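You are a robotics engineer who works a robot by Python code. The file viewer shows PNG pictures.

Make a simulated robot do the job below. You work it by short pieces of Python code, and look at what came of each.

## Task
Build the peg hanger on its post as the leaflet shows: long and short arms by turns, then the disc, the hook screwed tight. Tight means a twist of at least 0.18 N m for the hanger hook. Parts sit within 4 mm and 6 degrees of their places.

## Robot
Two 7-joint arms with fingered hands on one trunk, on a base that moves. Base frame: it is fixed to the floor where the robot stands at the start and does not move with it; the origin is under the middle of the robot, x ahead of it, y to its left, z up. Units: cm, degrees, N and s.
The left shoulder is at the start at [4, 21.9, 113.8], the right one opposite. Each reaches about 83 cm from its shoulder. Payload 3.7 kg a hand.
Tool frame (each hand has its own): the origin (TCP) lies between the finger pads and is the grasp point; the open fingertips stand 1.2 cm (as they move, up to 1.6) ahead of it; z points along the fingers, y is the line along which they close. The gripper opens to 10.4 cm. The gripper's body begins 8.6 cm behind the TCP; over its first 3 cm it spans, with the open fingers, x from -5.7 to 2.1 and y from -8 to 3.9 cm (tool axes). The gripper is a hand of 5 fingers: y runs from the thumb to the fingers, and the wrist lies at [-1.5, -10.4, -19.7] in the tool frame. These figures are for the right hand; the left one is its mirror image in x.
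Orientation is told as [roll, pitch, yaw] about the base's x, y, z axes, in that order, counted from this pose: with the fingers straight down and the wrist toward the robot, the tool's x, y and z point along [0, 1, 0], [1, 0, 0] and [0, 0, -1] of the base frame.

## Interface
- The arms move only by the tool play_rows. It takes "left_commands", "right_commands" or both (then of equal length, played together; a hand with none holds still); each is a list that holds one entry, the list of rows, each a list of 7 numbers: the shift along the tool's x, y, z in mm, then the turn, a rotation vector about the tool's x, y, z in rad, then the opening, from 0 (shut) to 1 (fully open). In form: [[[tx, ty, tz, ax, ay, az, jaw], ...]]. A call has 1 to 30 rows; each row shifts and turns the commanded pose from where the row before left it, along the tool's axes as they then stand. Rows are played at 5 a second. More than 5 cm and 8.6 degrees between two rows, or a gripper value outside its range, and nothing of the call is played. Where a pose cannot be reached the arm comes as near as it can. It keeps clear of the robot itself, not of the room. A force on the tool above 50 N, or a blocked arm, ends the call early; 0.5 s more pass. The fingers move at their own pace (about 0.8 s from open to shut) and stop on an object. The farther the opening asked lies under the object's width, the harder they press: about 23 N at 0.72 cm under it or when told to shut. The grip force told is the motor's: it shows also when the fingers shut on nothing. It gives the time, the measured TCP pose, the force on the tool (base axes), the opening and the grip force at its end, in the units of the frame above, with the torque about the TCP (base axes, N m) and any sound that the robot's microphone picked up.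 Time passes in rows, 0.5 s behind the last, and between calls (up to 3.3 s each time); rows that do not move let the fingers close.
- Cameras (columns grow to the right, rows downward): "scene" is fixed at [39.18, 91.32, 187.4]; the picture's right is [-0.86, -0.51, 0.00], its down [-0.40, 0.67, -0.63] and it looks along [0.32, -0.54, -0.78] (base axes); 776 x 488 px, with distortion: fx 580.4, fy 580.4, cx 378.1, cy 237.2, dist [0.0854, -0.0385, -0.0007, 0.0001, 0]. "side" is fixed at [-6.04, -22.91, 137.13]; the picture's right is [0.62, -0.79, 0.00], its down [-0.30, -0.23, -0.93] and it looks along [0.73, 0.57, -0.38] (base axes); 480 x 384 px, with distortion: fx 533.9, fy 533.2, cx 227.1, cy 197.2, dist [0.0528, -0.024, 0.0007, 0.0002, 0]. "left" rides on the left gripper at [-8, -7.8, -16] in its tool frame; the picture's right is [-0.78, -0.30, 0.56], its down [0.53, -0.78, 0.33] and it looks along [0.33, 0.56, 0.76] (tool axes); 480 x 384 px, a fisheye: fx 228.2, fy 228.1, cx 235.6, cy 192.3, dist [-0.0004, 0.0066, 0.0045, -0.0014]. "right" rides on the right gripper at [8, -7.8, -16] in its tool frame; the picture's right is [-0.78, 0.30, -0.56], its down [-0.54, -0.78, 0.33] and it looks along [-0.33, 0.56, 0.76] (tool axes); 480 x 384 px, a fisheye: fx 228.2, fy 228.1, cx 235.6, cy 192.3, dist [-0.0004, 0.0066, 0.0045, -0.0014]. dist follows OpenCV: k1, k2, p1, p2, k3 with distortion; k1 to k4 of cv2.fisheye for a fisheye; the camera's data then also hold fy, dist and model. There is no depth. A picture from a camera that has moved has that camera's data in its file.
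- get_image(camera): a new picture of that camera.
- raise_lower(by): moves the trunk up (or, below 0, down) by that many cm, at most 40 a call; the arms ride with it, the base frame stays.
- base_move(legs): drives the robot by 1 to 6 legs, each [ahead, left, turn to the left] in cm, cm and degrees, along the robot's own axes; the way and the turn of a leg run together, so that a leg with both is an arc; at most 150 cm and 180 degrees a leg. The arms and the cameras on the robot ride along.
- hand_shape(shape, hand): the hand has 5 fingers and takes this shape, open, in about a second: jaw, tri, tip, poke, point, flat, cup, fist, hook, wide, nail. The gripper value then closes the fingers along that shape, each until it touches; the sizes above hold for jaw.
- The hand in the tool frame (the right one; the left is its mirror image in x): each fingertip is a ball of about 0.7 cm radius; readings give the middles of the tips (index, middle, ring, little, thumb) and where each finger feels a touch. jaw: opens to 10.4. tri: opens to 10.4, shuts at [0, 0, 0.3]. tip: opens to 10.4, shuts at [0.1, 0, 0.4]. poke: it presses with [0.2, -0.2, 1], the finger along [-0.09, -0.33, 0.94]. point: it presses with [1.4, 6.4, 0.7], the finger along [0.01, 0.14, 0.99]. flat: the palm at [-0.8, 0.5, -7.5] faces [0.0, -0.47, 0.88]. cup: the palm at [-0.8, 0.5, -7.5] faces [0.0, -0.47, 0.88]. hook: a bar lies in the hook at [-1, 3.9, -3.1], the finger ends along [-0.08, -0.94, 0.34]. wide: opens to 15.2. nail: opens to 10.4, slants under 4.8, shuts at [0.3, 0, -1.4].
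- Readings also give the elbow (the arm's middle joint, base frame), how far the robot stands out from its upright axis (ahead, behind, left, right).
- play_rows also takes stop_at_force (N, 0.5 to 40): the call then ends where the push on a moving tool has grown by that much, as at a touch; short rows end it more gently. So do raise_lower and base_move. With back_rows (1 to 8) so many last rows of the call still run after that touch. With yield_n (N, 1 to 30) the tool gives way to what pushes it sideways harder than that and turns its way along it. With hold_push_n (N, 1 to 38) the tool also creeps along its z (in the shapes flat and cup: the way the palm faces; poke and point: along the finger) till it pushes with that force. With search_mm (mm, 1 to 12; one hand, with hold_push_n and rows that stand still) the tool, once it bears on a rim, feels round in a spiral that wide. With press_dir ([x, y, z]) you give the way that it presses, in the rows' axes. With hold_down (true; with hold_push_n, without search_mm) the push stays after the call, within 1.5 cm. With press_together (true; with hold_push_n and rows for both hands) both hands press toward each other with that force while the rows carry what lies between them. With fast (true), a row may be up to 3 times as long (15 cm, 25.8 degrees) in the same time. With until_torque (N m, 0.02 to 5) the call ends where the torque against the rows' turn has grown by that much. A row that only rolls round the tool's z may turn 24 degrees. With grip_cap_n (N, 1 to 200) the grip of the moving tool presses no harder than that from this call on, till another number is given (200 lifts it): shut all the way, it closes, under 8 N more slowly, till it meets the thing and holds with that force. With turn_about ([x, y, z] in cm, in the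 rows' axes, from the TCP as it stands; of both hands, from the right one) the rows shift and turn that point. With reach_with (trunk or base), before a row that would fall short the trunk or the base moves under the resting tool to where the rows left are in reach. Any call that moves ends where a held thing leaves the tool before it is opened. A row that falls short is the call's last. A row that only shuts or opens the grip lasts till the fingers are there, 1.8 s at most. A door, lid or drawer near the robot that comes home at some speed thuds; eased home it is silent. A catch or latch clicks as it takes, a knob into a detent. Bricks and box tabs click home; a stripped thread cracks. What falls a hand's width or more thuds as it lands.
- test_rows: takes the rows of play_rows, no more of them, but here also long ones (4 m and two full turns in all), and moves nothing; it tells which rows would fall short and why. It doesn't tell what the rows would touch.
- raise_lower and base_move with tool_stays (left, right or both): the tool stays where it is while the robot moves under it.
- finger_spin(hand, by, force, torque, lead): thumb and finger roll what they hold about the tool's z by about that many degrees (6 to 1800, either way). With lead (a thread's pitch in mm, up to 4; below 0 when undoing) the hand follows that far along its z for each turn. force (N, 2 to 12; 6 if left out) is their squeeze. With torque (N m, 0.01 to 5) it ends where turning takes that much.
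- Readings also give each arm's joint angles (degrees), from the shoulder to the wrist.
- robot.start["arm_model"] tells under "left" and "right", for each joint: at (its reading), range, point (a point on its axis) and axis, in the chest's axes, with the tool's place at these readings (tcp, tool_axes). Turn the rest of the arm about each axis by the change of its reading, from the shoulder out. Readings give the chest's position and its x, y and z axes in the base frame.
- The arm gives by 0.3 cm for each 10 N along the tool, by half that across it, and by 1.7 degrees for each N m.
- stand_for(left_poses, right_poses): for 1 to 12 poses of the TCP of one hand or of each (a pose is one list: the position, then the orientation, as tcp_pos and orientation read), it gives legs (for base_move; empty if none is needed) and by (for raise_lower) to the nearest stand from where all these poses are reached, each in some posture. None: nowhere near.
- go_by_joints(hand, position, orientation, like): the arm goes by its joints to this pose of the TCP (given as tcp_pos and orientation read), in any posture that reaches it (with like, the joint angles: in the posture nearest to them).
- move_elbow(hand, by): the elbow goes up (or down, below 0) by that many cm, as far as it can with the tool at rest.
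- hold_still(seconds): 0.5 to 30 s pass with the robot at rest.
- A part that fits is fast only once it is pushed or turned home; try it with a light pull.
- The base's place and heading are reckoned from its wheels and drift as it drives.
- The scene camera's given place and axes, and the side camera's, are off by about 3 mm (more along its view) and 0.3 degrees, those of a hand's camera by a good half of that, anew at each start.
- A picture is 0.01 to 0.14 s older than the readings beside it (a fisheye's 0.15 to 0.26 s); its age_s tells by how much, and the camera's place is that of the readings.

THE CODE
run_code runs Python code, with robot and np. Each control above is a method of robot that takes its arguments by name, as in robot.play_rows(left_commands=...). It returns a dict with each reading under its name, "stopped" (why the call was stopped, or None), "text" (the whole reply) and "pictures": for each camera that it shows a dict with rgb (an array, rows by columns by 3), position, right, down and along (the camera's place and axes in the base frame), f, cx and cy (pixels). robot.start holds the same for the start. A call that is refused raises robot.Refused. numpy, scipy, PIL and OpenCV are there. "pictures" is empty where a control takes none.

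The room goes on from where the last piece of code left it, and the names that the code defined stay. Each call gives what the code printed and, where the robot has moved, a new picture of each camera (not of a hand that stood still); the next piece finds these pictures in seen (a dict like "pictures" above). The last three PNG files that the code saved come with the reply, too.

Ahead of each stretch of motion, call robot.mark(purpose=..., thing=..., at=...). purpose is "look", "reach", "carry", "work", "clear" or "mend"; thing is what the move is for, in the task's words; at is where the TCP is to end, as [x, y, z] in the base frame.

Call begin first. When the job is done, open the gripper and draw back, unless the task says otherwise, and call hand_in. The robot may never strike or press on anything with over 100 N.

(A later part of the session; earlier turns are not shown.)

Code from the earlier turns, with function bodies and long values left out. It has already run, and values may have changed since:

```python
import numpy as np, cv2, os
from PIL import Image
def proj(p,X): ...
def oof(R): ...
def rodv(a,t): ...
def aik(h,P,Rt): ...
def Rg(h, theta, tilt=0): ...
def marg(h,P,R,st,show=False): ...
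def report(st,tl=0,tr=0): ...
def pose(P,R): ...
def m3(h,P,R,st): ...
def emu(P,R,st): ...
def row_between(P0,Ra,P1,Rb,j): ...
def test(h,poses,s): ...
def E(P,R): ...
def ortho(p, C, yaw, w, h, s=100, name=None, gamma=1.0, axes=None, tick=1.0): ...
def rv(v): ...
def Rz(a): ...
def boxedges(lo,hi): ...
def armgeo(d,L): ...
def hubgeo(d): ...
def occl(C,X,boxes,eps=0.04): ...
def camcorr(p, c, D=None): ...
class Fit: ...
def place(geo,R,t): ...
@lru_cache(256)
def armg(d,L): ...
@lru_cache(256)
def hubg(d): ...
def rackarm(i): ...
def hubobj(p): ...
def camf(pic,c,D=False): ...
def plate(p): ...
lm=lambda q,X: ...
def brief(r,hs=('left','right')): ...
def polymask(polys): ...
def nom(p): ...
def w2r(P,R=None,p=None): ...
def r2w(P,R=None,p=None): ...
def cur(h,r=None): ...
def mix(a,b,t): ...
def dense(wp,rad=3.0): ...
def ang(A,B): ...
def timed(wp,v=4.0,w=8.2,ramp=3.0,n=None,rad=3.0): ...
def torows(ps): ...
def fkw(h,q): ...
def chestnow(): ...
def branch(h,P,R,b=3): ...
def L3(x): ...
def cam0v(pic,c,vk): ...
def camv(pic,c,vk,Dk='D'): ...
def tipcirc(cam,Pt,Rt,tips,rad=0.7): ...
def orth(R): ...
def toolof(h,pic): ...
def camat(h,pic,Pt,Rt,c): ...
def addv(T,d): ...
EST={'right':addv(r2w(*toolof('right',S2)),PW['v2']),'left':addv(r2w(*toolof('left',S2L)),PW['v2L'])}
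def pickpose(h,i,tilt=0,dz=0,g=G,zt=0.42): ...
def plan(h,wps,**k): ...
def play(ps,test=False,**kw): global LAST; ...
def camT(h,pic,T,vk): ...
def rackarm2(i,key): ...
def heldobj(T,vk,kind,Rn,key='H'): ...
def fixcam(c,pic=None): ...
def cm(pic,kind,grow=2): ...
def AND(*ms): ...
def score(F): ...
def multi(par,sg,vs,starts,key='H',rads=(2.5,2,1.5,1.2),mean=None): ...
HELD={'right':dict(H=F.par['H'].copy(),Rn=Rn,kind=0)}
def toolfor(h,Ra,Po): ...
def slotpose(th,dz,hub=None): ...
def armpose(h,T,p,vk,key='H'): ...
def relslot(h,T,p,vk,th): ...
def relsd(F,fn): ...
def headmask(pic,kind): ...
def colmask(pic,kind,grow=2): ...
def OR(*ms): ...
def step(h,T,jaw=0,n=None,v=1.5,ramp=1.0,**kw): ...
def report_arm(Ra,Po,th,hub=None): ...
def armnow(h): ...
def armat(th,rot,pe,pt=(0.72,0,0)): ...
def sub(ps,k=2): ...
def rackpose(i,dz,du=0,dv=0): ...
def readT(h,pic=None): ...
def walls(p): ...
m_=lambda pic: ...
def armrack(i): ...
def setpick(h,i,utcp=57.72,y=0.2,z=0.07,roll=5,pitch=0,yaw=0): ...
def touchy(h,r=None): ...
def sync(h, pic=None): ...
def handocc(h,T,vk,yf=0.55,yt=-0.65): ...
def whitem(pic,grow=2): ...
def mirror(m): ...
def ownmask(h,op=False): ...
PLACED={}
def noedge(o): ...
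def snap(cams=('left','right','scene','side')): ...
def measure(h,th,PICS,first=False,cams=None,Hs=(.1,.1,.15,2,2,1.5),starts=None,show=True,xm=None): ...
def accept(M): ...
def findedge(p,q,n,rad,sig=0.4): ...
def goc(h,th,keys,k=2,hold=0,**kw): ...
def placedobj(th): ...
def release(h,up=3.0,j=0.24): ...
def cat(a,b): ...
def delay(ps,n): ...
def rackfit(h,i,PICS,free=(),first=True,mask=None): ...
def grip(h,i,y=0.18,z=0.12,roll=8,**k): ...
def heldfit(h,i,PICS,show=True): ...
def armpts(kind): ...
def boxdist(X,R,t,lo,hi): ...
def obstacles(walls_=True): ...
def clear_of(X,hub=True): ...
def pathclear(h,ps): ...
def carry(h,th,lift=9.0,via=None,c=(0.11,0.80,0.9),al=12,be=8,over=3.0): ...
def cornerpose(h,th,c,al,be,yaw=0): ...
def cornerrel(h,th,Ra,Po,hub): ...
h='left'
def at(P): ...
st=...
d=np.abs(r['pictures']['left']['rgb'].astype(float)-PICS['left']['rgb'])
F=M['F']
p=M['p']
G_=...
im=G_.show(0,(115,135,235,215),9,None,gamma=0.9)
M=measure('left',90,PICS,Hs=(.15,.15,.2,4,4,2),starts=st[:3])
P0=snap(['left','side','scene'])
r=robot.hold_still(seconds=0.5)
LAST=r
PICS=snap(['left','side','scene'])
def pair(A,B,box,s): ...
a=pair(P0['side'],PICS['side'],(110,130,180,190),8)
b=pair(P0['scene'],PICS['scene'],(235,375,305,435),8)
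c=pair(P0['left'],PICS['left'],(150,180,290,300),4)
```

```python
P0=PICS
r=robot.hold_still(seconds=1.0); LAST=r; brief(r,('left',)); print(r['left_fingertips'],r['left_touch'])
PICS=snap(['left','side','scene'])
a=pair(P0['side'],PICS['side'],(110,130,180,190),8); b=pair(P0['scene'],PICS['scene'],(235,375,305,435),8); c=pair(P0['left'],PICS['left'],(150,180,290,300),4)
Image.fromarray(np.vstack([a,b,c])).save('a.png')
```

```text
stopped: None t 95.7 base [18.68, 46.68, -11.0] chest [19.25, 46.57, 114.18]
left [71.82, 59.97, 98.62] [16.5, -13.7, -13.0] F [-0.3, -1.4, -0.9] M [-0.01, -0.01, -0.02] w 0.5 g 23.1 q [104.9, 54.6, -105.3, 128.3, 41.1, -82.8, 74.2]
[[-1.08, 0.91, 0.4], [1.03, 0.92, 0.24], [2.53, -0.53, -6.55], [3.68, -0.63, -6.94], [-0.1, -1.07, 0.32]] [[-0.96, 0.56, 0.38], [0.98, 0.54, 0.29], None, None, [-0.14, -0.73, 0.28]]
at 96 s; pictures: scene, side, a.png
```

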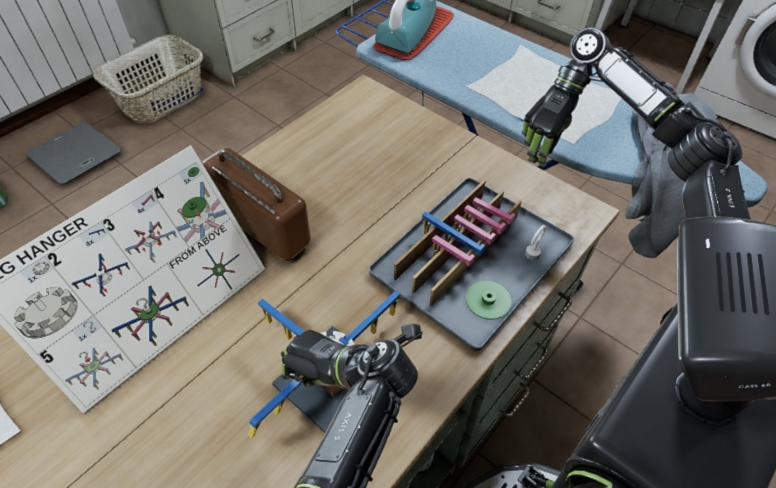

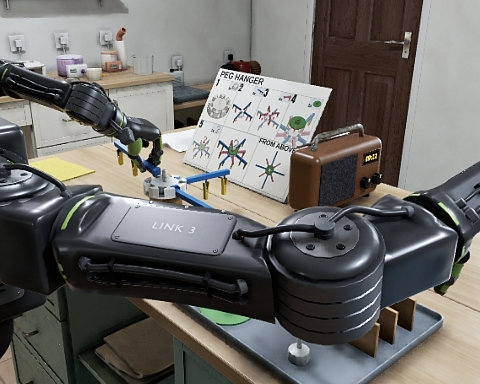

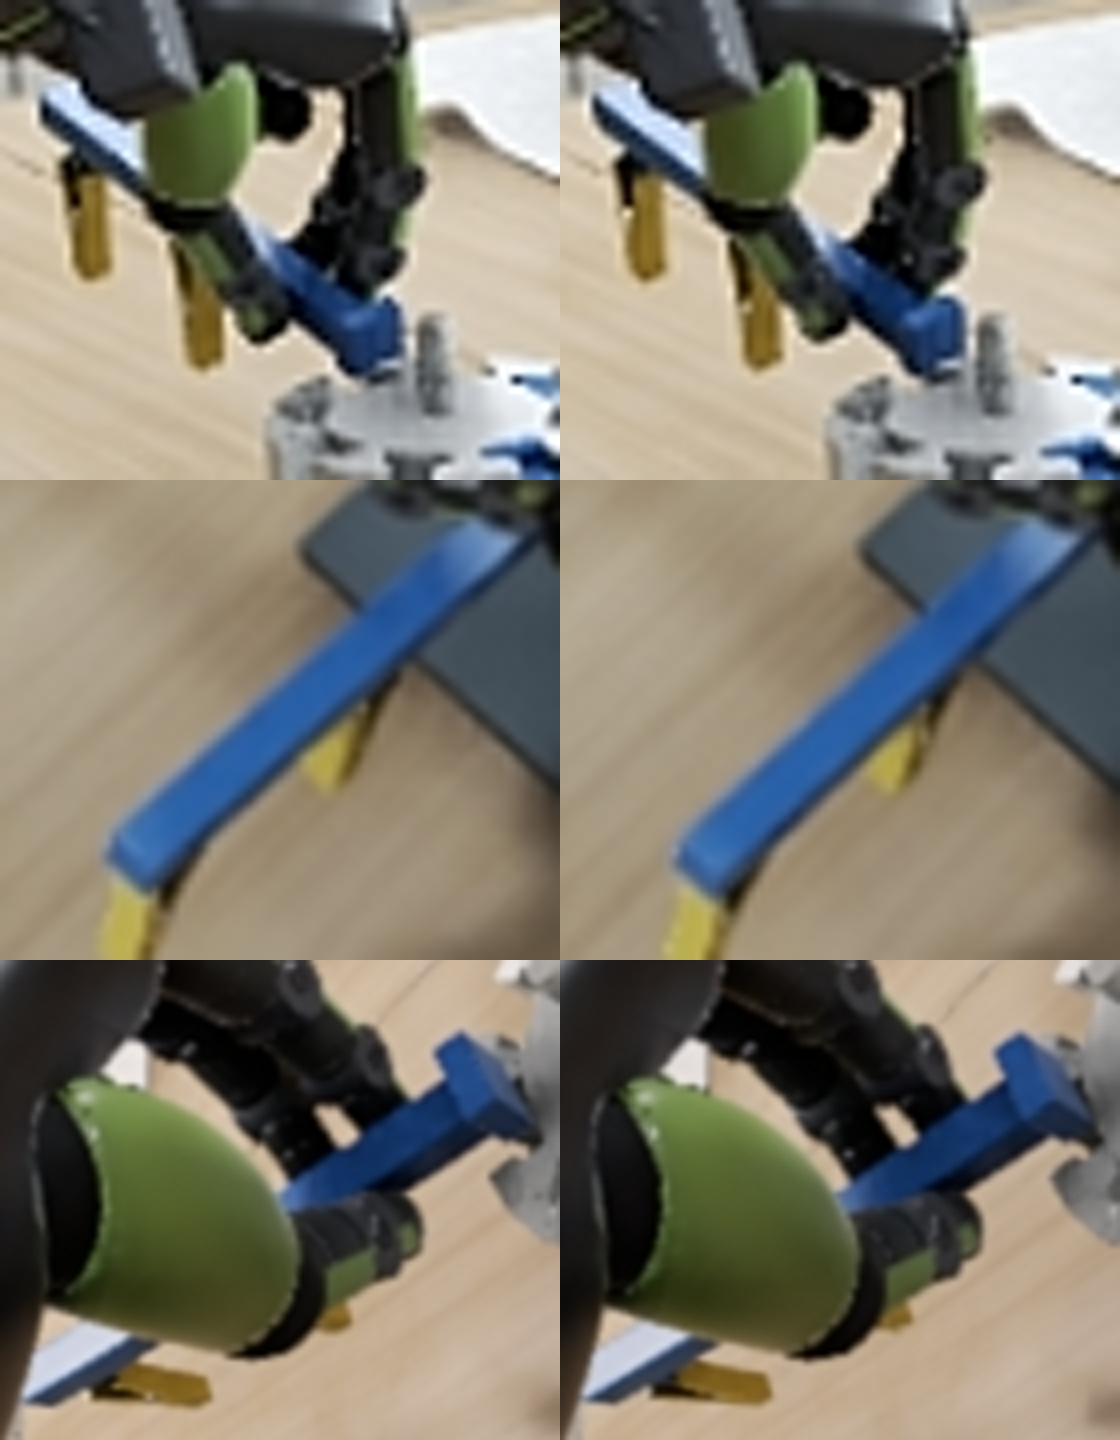

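```python
accept(M)
M=measure('left',90,PICS,Hs=(.15,.15,.2,4,4,2),starts=[[0,0,0,0,0,0],[0,-.1,-.1,-4,0,0],[0,0,0,-4,-2,-2],[0,-.1,0,0,0,-2]])
```

```text
72.1 [-0.24  0.12  0.11  6.5   0.39  1.23]
   68.7 [-0.23  0.16  0.08  6.61  0.09  0.29]
   55.1 [-0.46  0.18  0.12  6.58  4.52 -2.62]
   52.8 [-0.26  0.12  0.06  5.92  0.86 -0.7 ]
n,med|res|: [(82, 0.16), (26, 0.24), (20, 0.27), (396, 0.17), (54, 0.19), (0, 0)]
H [-0.25  0.05  0.11  6.46  0.44  2.73] [0.03 0.04 0.07 1.58 0.67 0.39] v [-0.02 -0.02  0.   -0.    0.07  0.06] hub [0.   0.   0.01 0.08]
CORNER [-0.16   0.714  0.354] up,roll,yaw [15.5  7.7  3.5]
at 96 s; pictures: a.png
```

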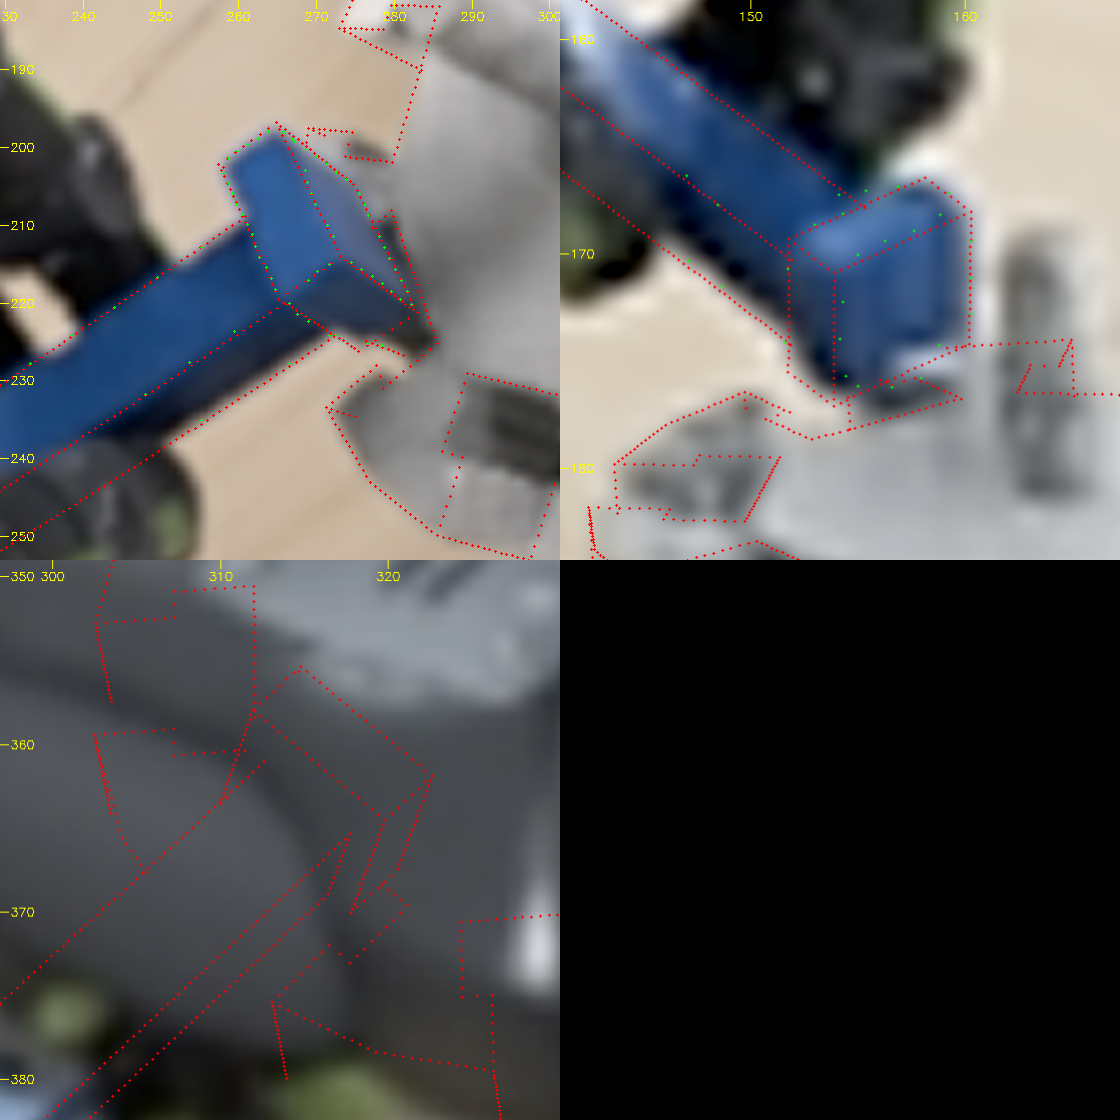

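```python
accept(M)
M=measure('left',90,PICS,Hs=(.15,.15,.2,4,4,3),starts=[[0,0,0,0,0,0],[0,-.05,0,0,0,1.5],[0,-.1,0,0,0,3],[0,-.05,0,0,2,1.5],[0,-.05,0,0,-2,1.5]],show=False)
def wide(M,name='a.png'):
    p=M['p']; F=M['F']; h=M['h']; Ra,Po=armpose(h,M['T'],p,'v'); L=p['L'][HELD[h]['kind']]; ims=[]
    for i,cn in enumerate(M['cams']):
        cam=M['vs'][i][1](p); U=proj(cam,np.array([Po+Ra@np.array([-1.5,0,0]),Po+Ra@np.array([L+1,0,.5])])); c=U.mean(0); half=max(np.abs(U[0]-U[1]).max()/2+6,25)
        G_=Fit(p,{},[(M['vs'][i][0],M['vs'][i][1],M['vs'][i][2][:1]+[hubobj],None)]); G_.M=[F.M[i]]
        ims.append(cv2.resize(G_.show(0,(c[0]-half,c[1]-half,c[0]+half,c[1]+half),320/half,None,gamma=0.8),(640,640)))
    while len(ims)%2: ims.append(np.zeros_like(ims[0]))
    Image.fromarray(np.vstack([np.hstack(ims[i:i+2]) for i in range(0,len(ims),2)])).save(name)
wide(M)
```

```text
88.3 [-0.24  0.04  0.09  6.74  0.12  2.92]
   88.7 [-0.24  0.05  0.09  6.67  0.11  2.93]
   88.6 [-0.24  0.05  0.09  6.68  0.11  2.93]
   88.2 [-0.25  0.04  0.08  6.72  0.2   2.86]
   88.3 [-0.24  0.04  0.09  6.74  0.12  2.92]
n,med|res|: [(72, 0.11), (22, 0.21), (24, 0.19), (395, 0.16), (56, 0.18), (0, 0)]
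H [-0.24  0.05  0.1   6.65  0.04  2.96] [0.03 0.04 0.07 1.59 0.55 0.3 ] v [ 0.01  0.    0.   -0.01  0.03  0.01] hub [0.01 0.   0.   0.01]
CORNER [-0.152  0.703  0.346] up,roll,yaw [15.8  7.5  3.8]
at 96 s; pictures: a.png
```

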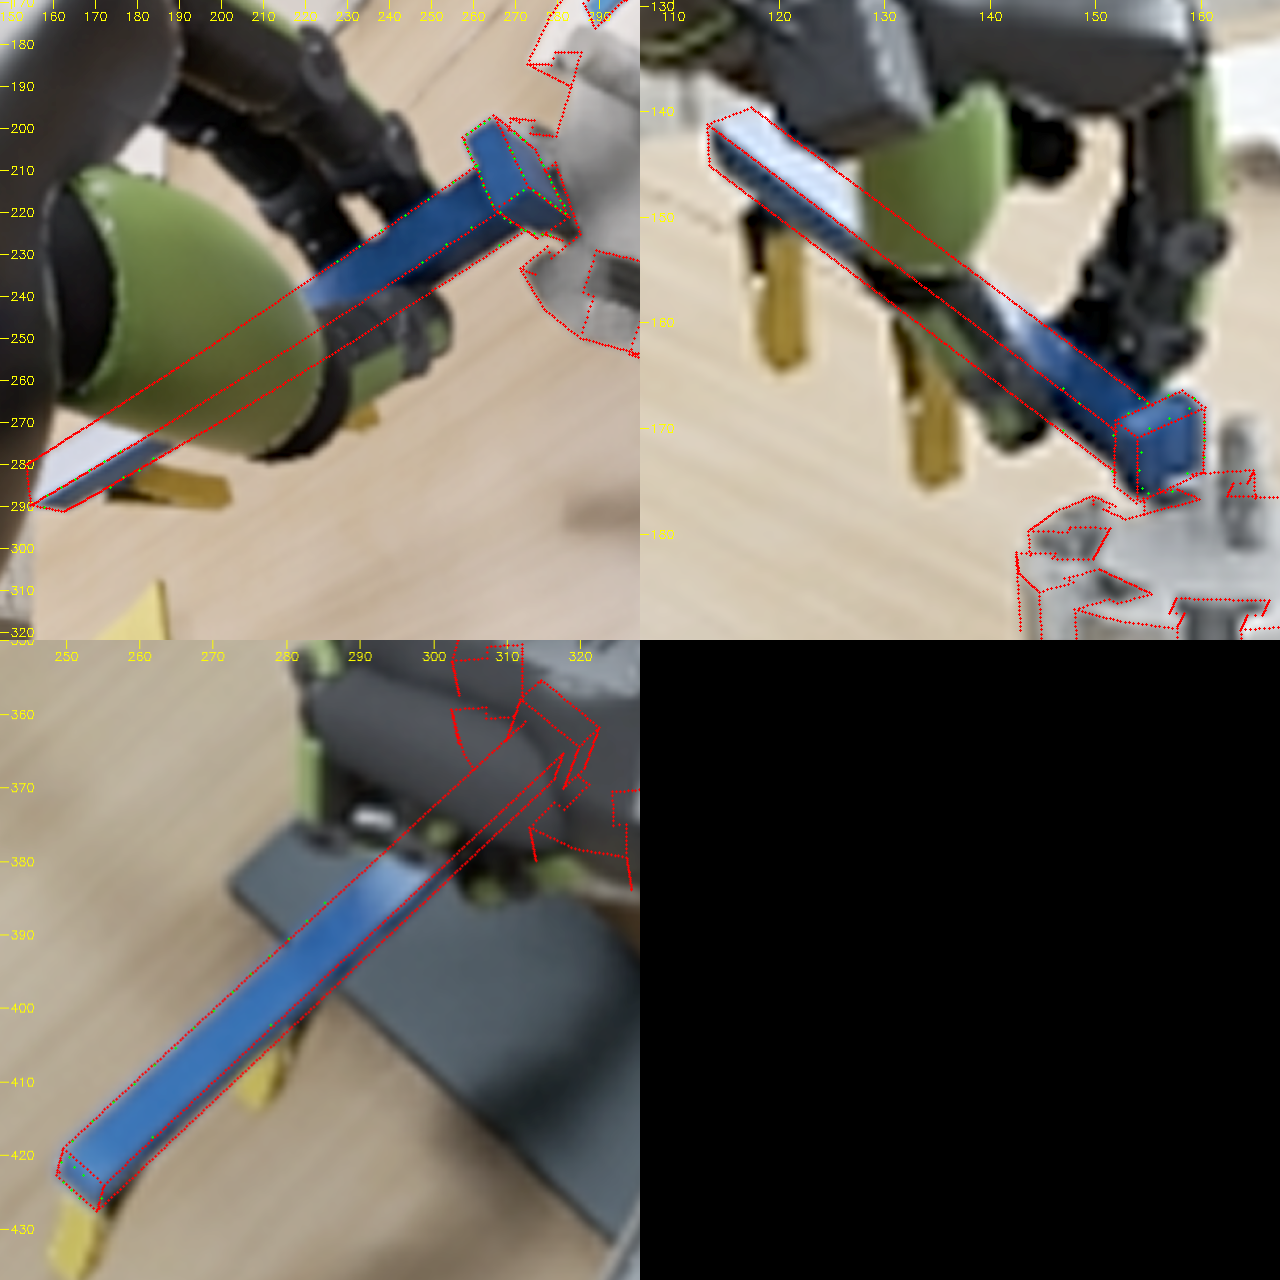

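```python
accept(M)
r=goc('left',90,[(0.08,0.78,0.28,16,7,1),(0.15,0.80,0.06,16,7,0)],k=2,hold=2,stop_at_force=3)
PICS=snap(['left','side','scene']) 
M=measure('left',90,PICS,Hs=(.15,.1,.15,3,3,3),starts=[[0,0,0,0,0,0],[0,.05,0,0,0,-2],[0,-.05,0,0,0,2]])
```

```text
stopped: None t 97.2 base [18.68, 46.68, -11.0] chest [19.25, 46.57, 114.18]
left [72.09, 60.27, 98.46] [17.2, -13.0, -16.5] F [-0.1, -0.6, -0.2] M [0.05, -0.04, 0.01] w 0.49 g 23.5 q [104.8, 56.3, -105.5, 127.9, 41.3, -79.2, 69.9]
  est-read [-0.28  0.01  0.37] [-0.1   0.6   0.27]
   ["left joints allow a turn about the tool's z of: [230.0, -100.0]"]
   [[-0.72, 0.97, 0.41], [1.01, 0.94, 0.34]] [0.03, -0.99, 0.27] [[-0.74, 0.6, 0.36], [0.95, 0.5, 0.35], None, None, [0.12, -0.61, 0.28]]
   108.7 [-0.11  0.12  0.14  6.91  1.27  2.58]
   108.8 [-0.11  0.12  0.15  6.96  1.19  2.64]
   107.9 [-0.11  0.12  0.14  6.88  1.28  2.58]
n,med|res|: [(79, 0.16), (17, 0.14), (49, 0.14), (423, 0.16), (54, 0.14), (0, 0)]
H [-0.13  0.09  0.1   6.63  1.2   2.71] [0.03 0.03 0.06 1.38 0.49 0.27] v [ 0.14  0.01  0.05  0.25 -0.19  0.03] hub [ 0.02  0.    0.   -0.25]
CORNER [0.269 0.678 0.193] up,roll,yaw [15.2  7.1 -0.1]
at 97 s; pictures: scene, left, side, a.png
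```

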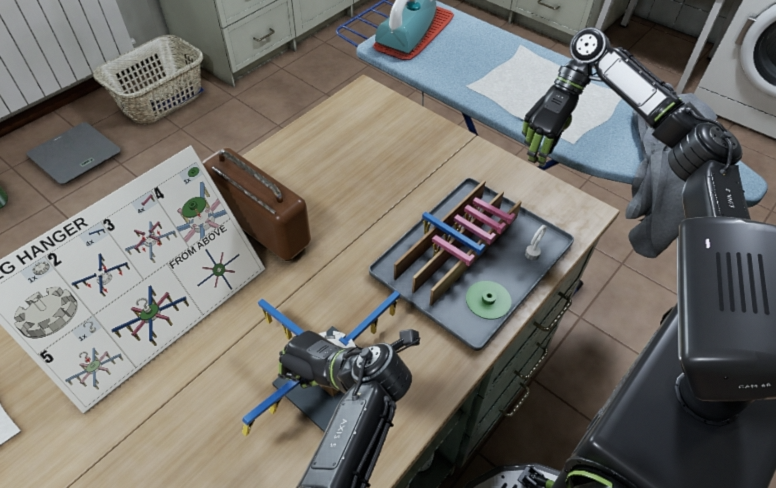

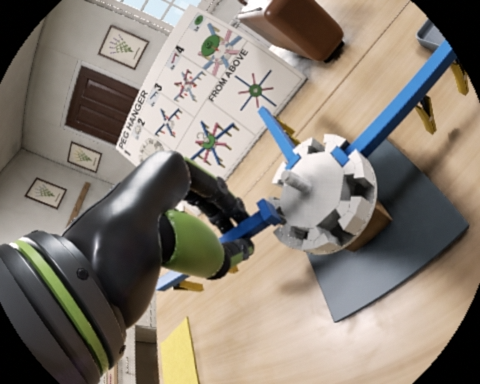

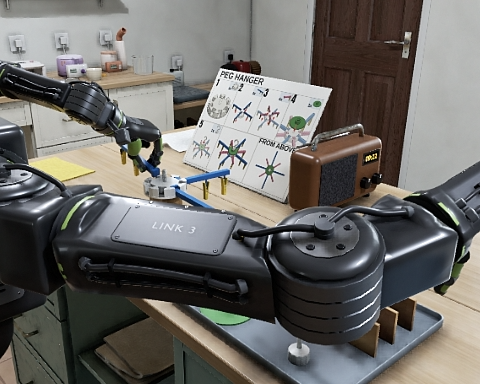

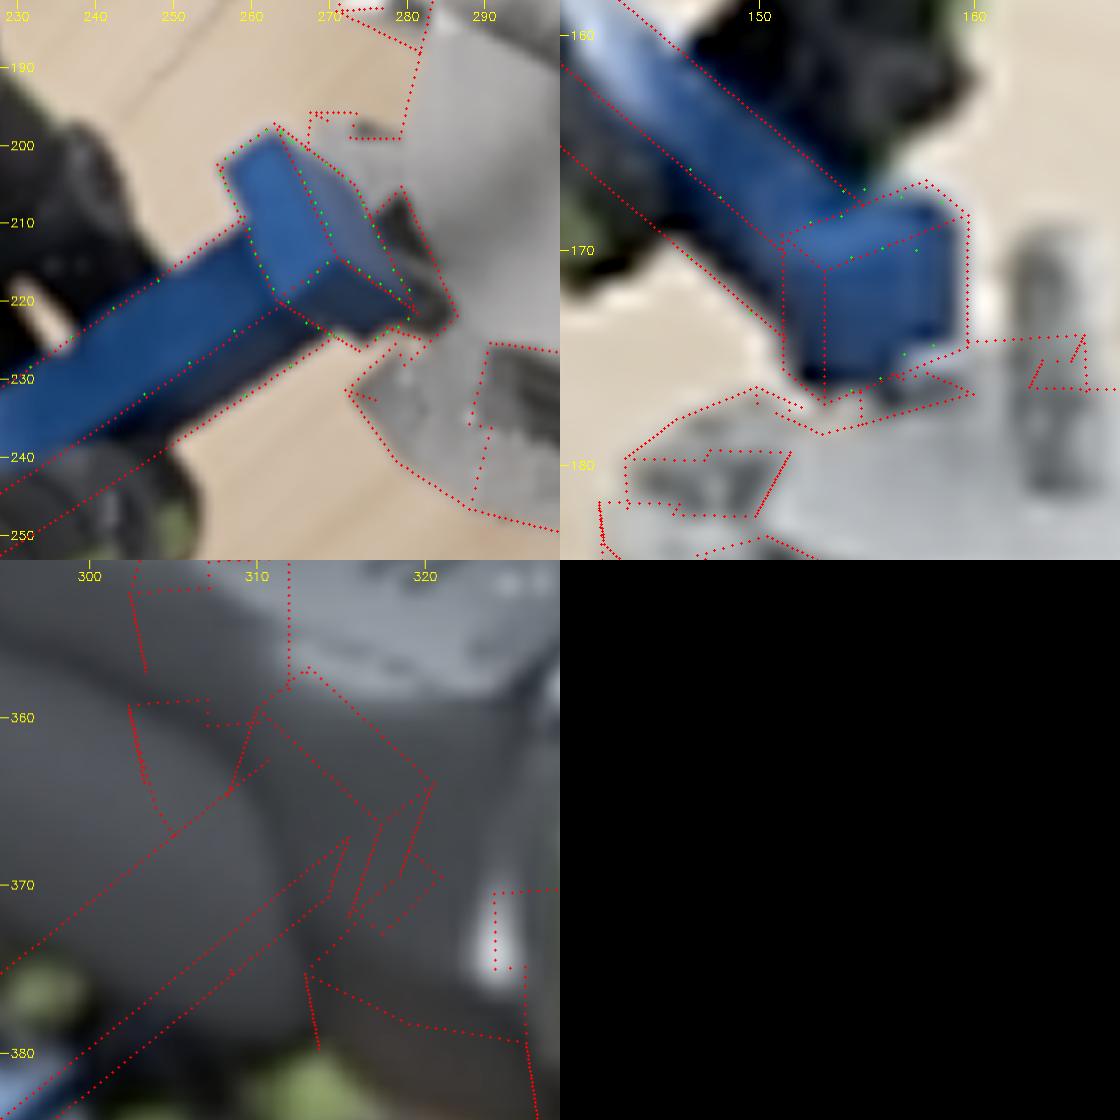

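```python
accept(M)
r=goc('left',90,[(0.19,0.75,0.0,16,7,0),(0.12,0.82,-0.12,16,7,0),(0.03,0.88,-0.20,15.5,7,0)],k=2,hold=1,stop_at_force=3)
PICS=snap(['left','side','scene']) 
ST=[[0,0,0,0,0,0],[0,.05,0,0,0,-2],[0,-.05,0,0,0,2],[0,0,0,0,2.5,0]]
M=measure('left',90,PICS,Hs=(.15,.1,.15,3,3,3),starts=ST)
```

```text
stopped: None t 98.9 base [18.68, 46.68, -11.1] chest [19.26, 46.57, 114.18]
left [72.01, 59.92, 98.11] [17.5, -12.5, -16.5] F [0.2, 0.0, 0.7] M [-0.07, -0.01, 0.05] w 0.45 g 23.3 q [104.3, 55.6, -105.5, 128.0, 41.1, -79.8, 70.3]
  est-read [-0.31  0.17  0.39] [ 0.04 -0.01  0.37]
   ["left joints allow a turn about the tool's z of: [230.0, -100.0]"]
   [[-0.74, 0.99, 0.44], [1.01, 0.94, 0.34]] [0.03, -0.99, 0.27] [[-0.83, 0.63, 0.4], [0.98, 0.51, 0.41], None, None, [0.05, -0.63, 0.21]]
   101.8 [-0.08  0.09  0.16  7.41  3.4   1.31]
   101.8 [-0.08  0.09  0.16  7.37  3.37  1.32]
   103.7 [-0.11  0.09  0.18  7.04  4.28  1.09]
   101.8 [-0.08  0.09  0.16  7.38  3.39  1.31]
n,med|res|: [(71, 0.22), (24, 0.17), (49, 0.13), (410, 0.15), (54, 0.18), (0, 0)]
H [-0.06  0.1   0.14  7.21  2.71  1.31] [0.03 0.03 0.06 1.31 0.73 0.4 ] v [0.03 0.   0.04 0.01 0.18 0.06] hub [-0.    0.02 -0.    0.19]
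CORNER [ 0.083  0.91  -0.088] up,roll,yaw [14.1  6.  -1.6]
at 99 s; pictures: scene, left, side, a.png
```

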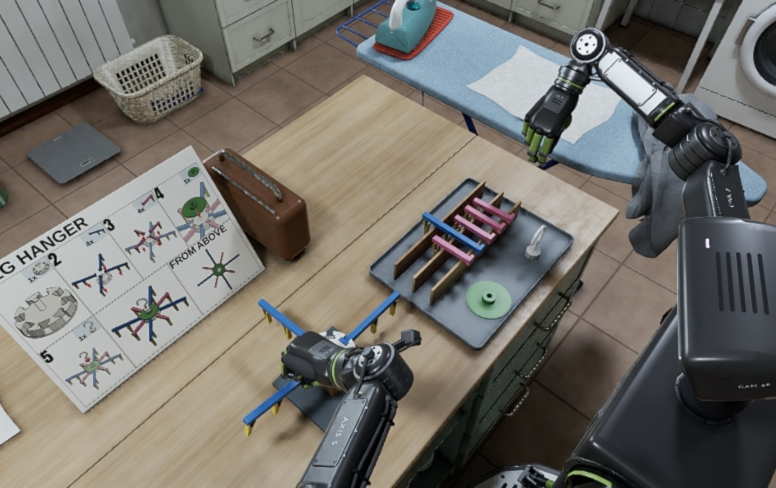

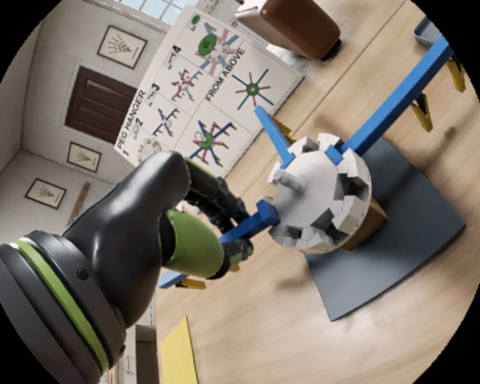

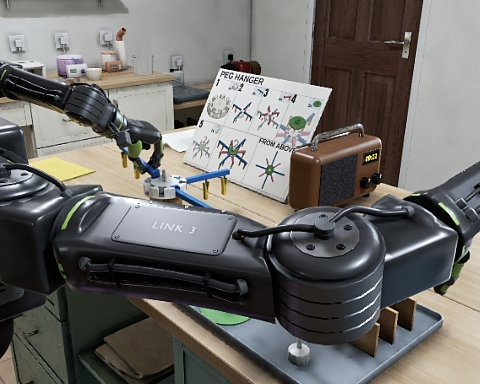

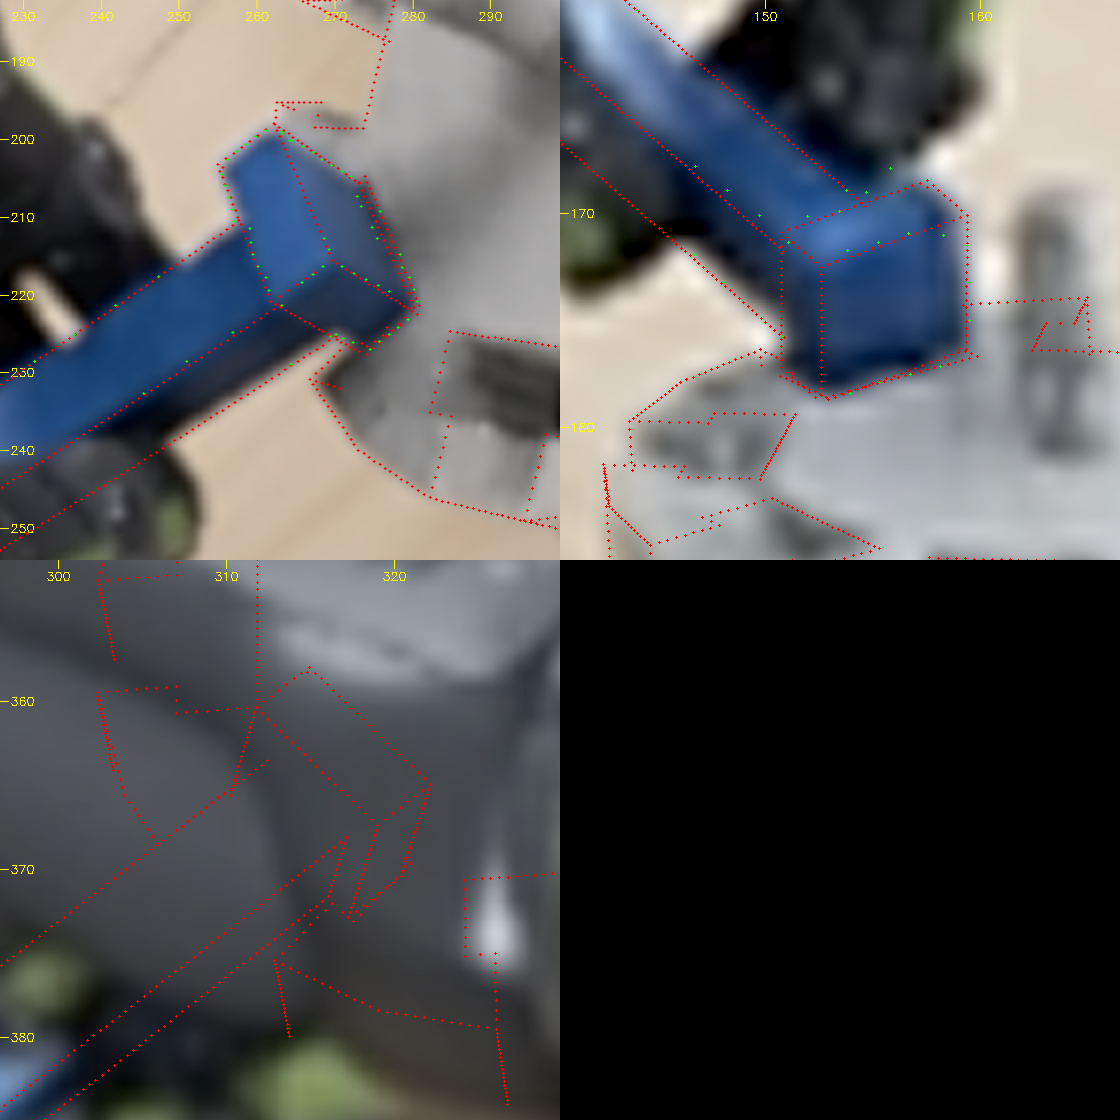

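```python
accept(M)
r=goc('left',90,[(0.07,0.82,-0.10,14.5,6.5,-0.8),(0.03,0.85,-0.22,14.5,6.5,-0.6)],k=2,hold=2,stop_at_force=3)
PICS=snap(['left','side','scene']) 
M=measure('left',90,PICS,Hs=(.15,.1,.15,3,3,3),starts=ST+[[0,0,0,0,-2,1]])
```

```text
stopped: None t 100.6 base [18.68, 46.68, -11.0] chest [19.28, 46.6, 114.18]
left [71.89, 60.05, 97.98] [17.9, -13.6, -15.5] F [1.2, 0.4, -0.2] M [-0.04, -0.06, 0.09] w 0.42 g 22.9 q [103.8, 55.0, -105.7, 128.3, 39.5, -81.3, 72.1]
  est-read [-0.18 -0.01  0.46] [0.15 0.67 0.3 ]
   ["left joints allow a turn about the tool's z of: [230.0, -100.0]"]
   [[-0.92, 1.0, 0.4], [0.82, 1.0, 0.5]] [0.07, -1.09, 0.26] [[-1.03, 0.55, 0.48], [0.8, 0.58, 0.38], None, None, [0.0, -0.55, 0.31]]
   77.4 [-0.04  0.19  0.36  5.79  2.93 -0.28]
   84.4 [-0.04  0.2   0.39  6.08  3.21 -0.38]
   48.0 [-0.11 -0.07 -0.05  3.55 -1.    4.  ]
   79.0 [-0.03  0.21  0.38  5.84  2.89 -0.21]
   82.1 [-0.07  0.11  0.15  5.72  0.99  0.13]
n,med|res|: [(65, 0.3), (17, 0.14), (48, 0.15), (409, 0.17), (50, 0.26), (0, 0)]
H [-0.07  0.1   0.16  6.13  1.22  0.24] [0.04 0.04 0.06 1.56 0.73 0.39] v [ 0.02 -0.01 -0.01  0.06 -0.2   0.04] hub [ 0.02 -0.02 -0.   -0.24]
CORNER [ 0.097  0.892 -0.353] up,roll,yaw [16.2  7.6 -1.3]
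at 101 s; pictures: scene, side, a.png
```

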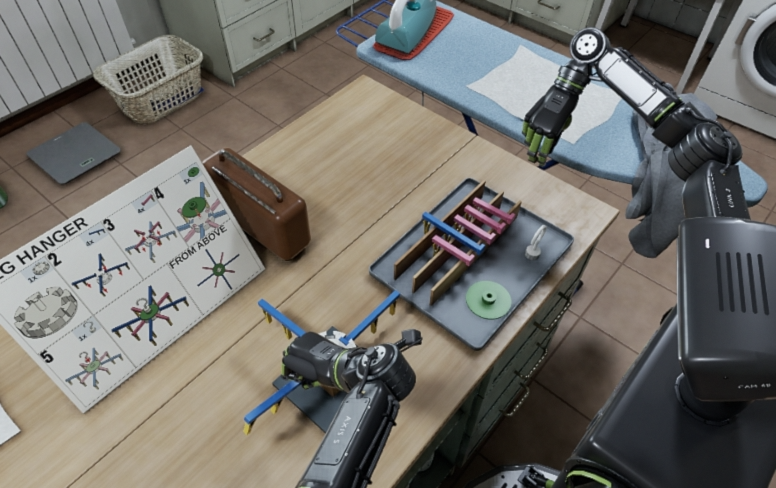

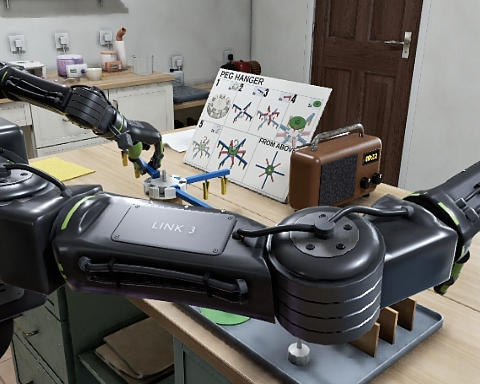

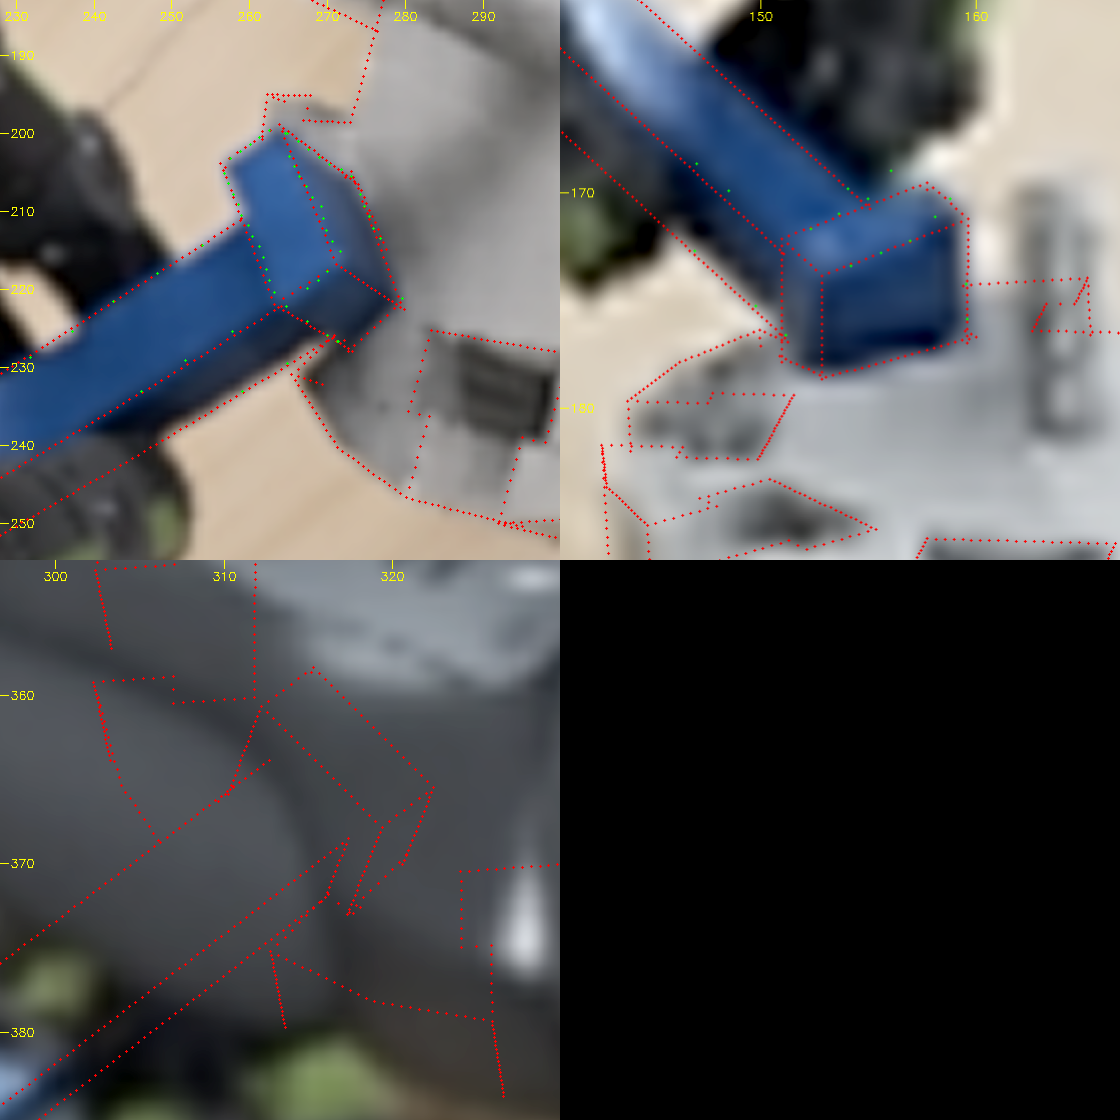

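```python
accept(M)
r=goc('left',90,[(0.04,0.865,-0.35,12,5.5,-0.6),(0.015,0.865,-0.42,7,3.5,-0.3),(0.015,0.865,-0.56,3,1.5,0),(0.015,0.86,-0.8,1,0,0)],k=2,hold=2,stop_at_force=3)
PICS=snap(['left','side','scene']) 
M=measure('left',90,PICS,Hs=(.15,.1,.15,3,3,3),starts=ST+[[0,0,0,0,-2,1]])
```

```text
stopped: None t 103.1 base [18.68, 46.68, -11.0] chest [19.27, 46.61, 114.18]
left [71.91, 60.35, 96.6] [2.1, -6.6, -11.4] F [2.4, 1.6, 1.1] M [-0.02, -0.01, 0.05] w 0.42 g 22.5 q [101.4, 61.8, -101.5, 123.2, 52.2, -68.4, 69.6]
  est-read [-0.01 -0.07  0.39] [0.24 0.44 0.31]
   ["left joints allow a turn about the tool's z of: [220.0, -110.0]"]
   [[-0.94, 1.0, 0.34], [0.63, 0.95, 0.31]] [0.07, -1.09, 0.26] [[-0.87, 0.48, 0.38], [0.59, 0.47, 0.33], None, None, [0.06, -0.69, 0.24]]
   89.0 [-0.2   0.01  0.03  4.35  2.6   2.04]
   39.7 [-0.08  0.14 -0.01  5.1  -1.91  1.68]
   80.8 [-0.15  0.02  0.06  5.12  1.38  2.69]
   85.8 [-0.19  0.02  0.04  4.39  2.35  2.23]
   87.6 [-0.2   0.01  0.03  4.39  2.65  2.03]
n,med|res|: [(67, 0.21), (15, 0.12), (34, 0.16), (386, 0.16), (61, 0.18), (0, 0)]
H [-0.14  0.09  0.17  5.32  2.23  2.03] [0.04 0.05 0.08 1.52 0.4  0.26] v [-0.09  0.06  0.08 -0.14 -0.03 -0.07] hub [-0.   -0.03 -0.    0.75]
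CORNER [ 0.007  0.823 -0.671] up,roll,yaw [-0.2  0.9  0.9]
at 103 s; pictures: scene, left, side, a.png
```

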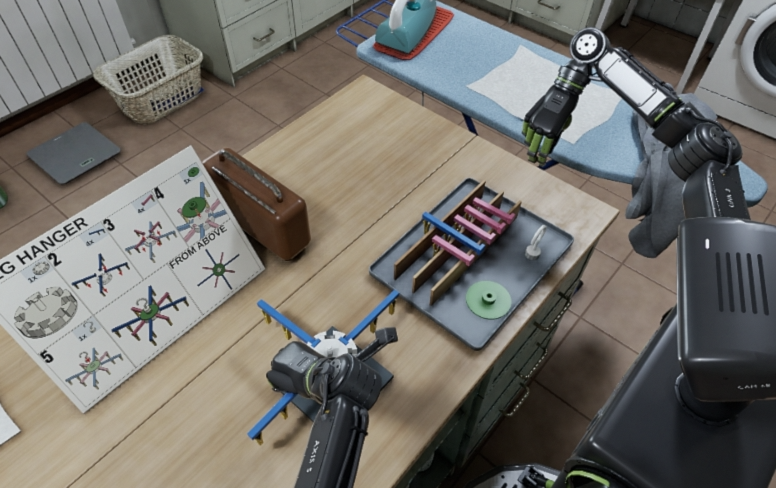

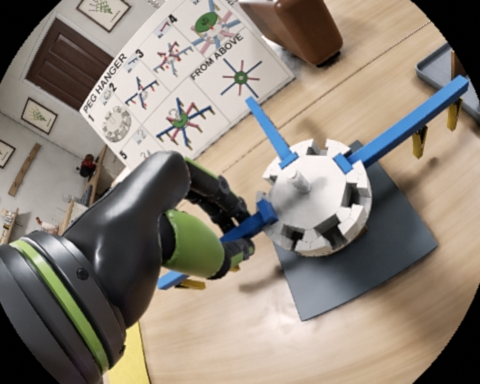

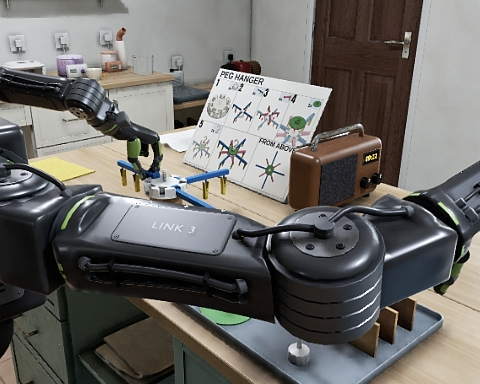

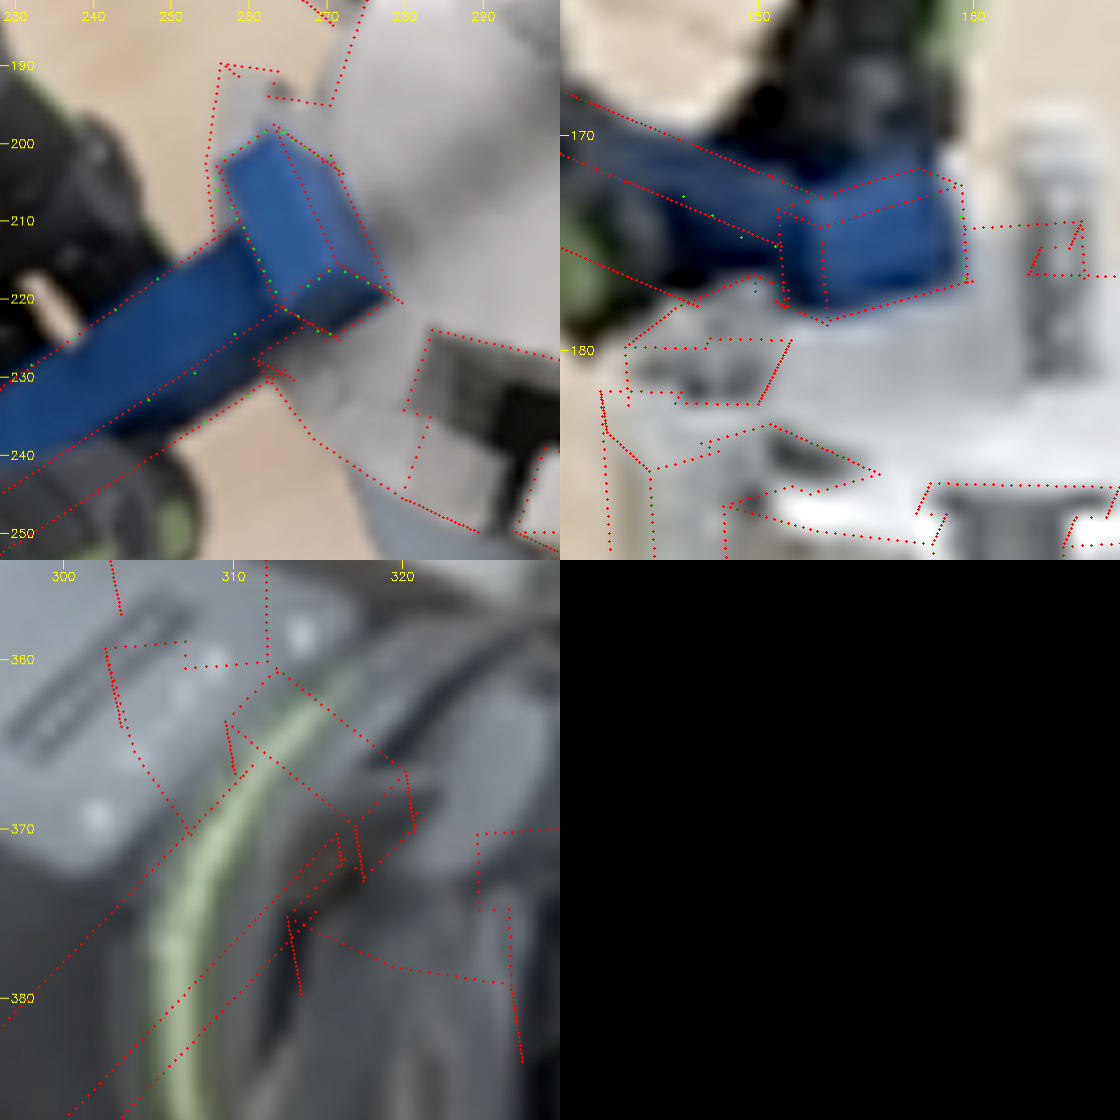

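```python
accept(M)
r=goc('left',90,[(0.05,0.76,-0.9,0,0.5,0.3),(0.06,0.75,-1.5,0,0.3,0.2),(0.06,0.75,-1.78,0,0.3,0.2)],k=2,hold=2,stop_at_force=5)
PICS=snap(['left','side','scene']) 
M=measure('left',90,PICS,Hs=(.15,.1,.15,3,3,3),starts=ST+[[0,0,0,0,-2,1]])
```

```text
stopped: None t 104.8 base [18.68, 46.68, -11.0] chest [19.25, 46.56, 113.96]
left [72.06, 60.33, 95.37] [2.2, -5.8, -12.2] F [0.6, 2.5, 1.6] M [-0.04, 0.01, -0.03] w 0.42 g 22.8 q [102.3, 61.2, -104.3, 122.1, 52.4, -66.2, 69.3]
  est-read [-0.13  0.03  0.59] [0.18 0.19 0.33]
   ["left joints allow a turn about the tool's z of: [210.0, -120.0]"]
   [[-0.88, 0.89, 0.36], [0.63, 0.95, 0.31]] [0.05, -1.26, 0.35] [[-0.92, 0.49, 0.39], [0.64, 0.55, 0.3], None, None, [0.07, -0.7, 0.24]]
   60.4 [-0.18  0.2   0.39  5.18  3.28  1.33]
   62.9 [-0.16  0.18  0.34  4.95  2.44  1.14]
   62.2 [-0.18  0.19  0.37  4.78  3.31  1.36]
   60.8 [-0.18  0.21  0.39  5.71  3.26  1.33]
   61.4 [-0.18  0.2   0.38  5.15  3.28  1.31]
n,med|res|: [(62, 0.18), (13, 0.29), (36, 0.11), (399, 0.15), (50, 0.19), (0, 0)]
H [-0.24  0.1   0.24  4.58  3.67  1.15] [0.04 0.05 0.09 1.33 0.34 0.26] v [ 0.03 -0.01 -0.13 -0.16  0.19  0.12] hub [-0.01 -0.03 -0.   -0.74]
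CORNER [-0.022  0.78  -1.885] up,roll,yaw [-1.6  0.8  0.1]
at 105 s; pictures: scene, left, side, a.png
```

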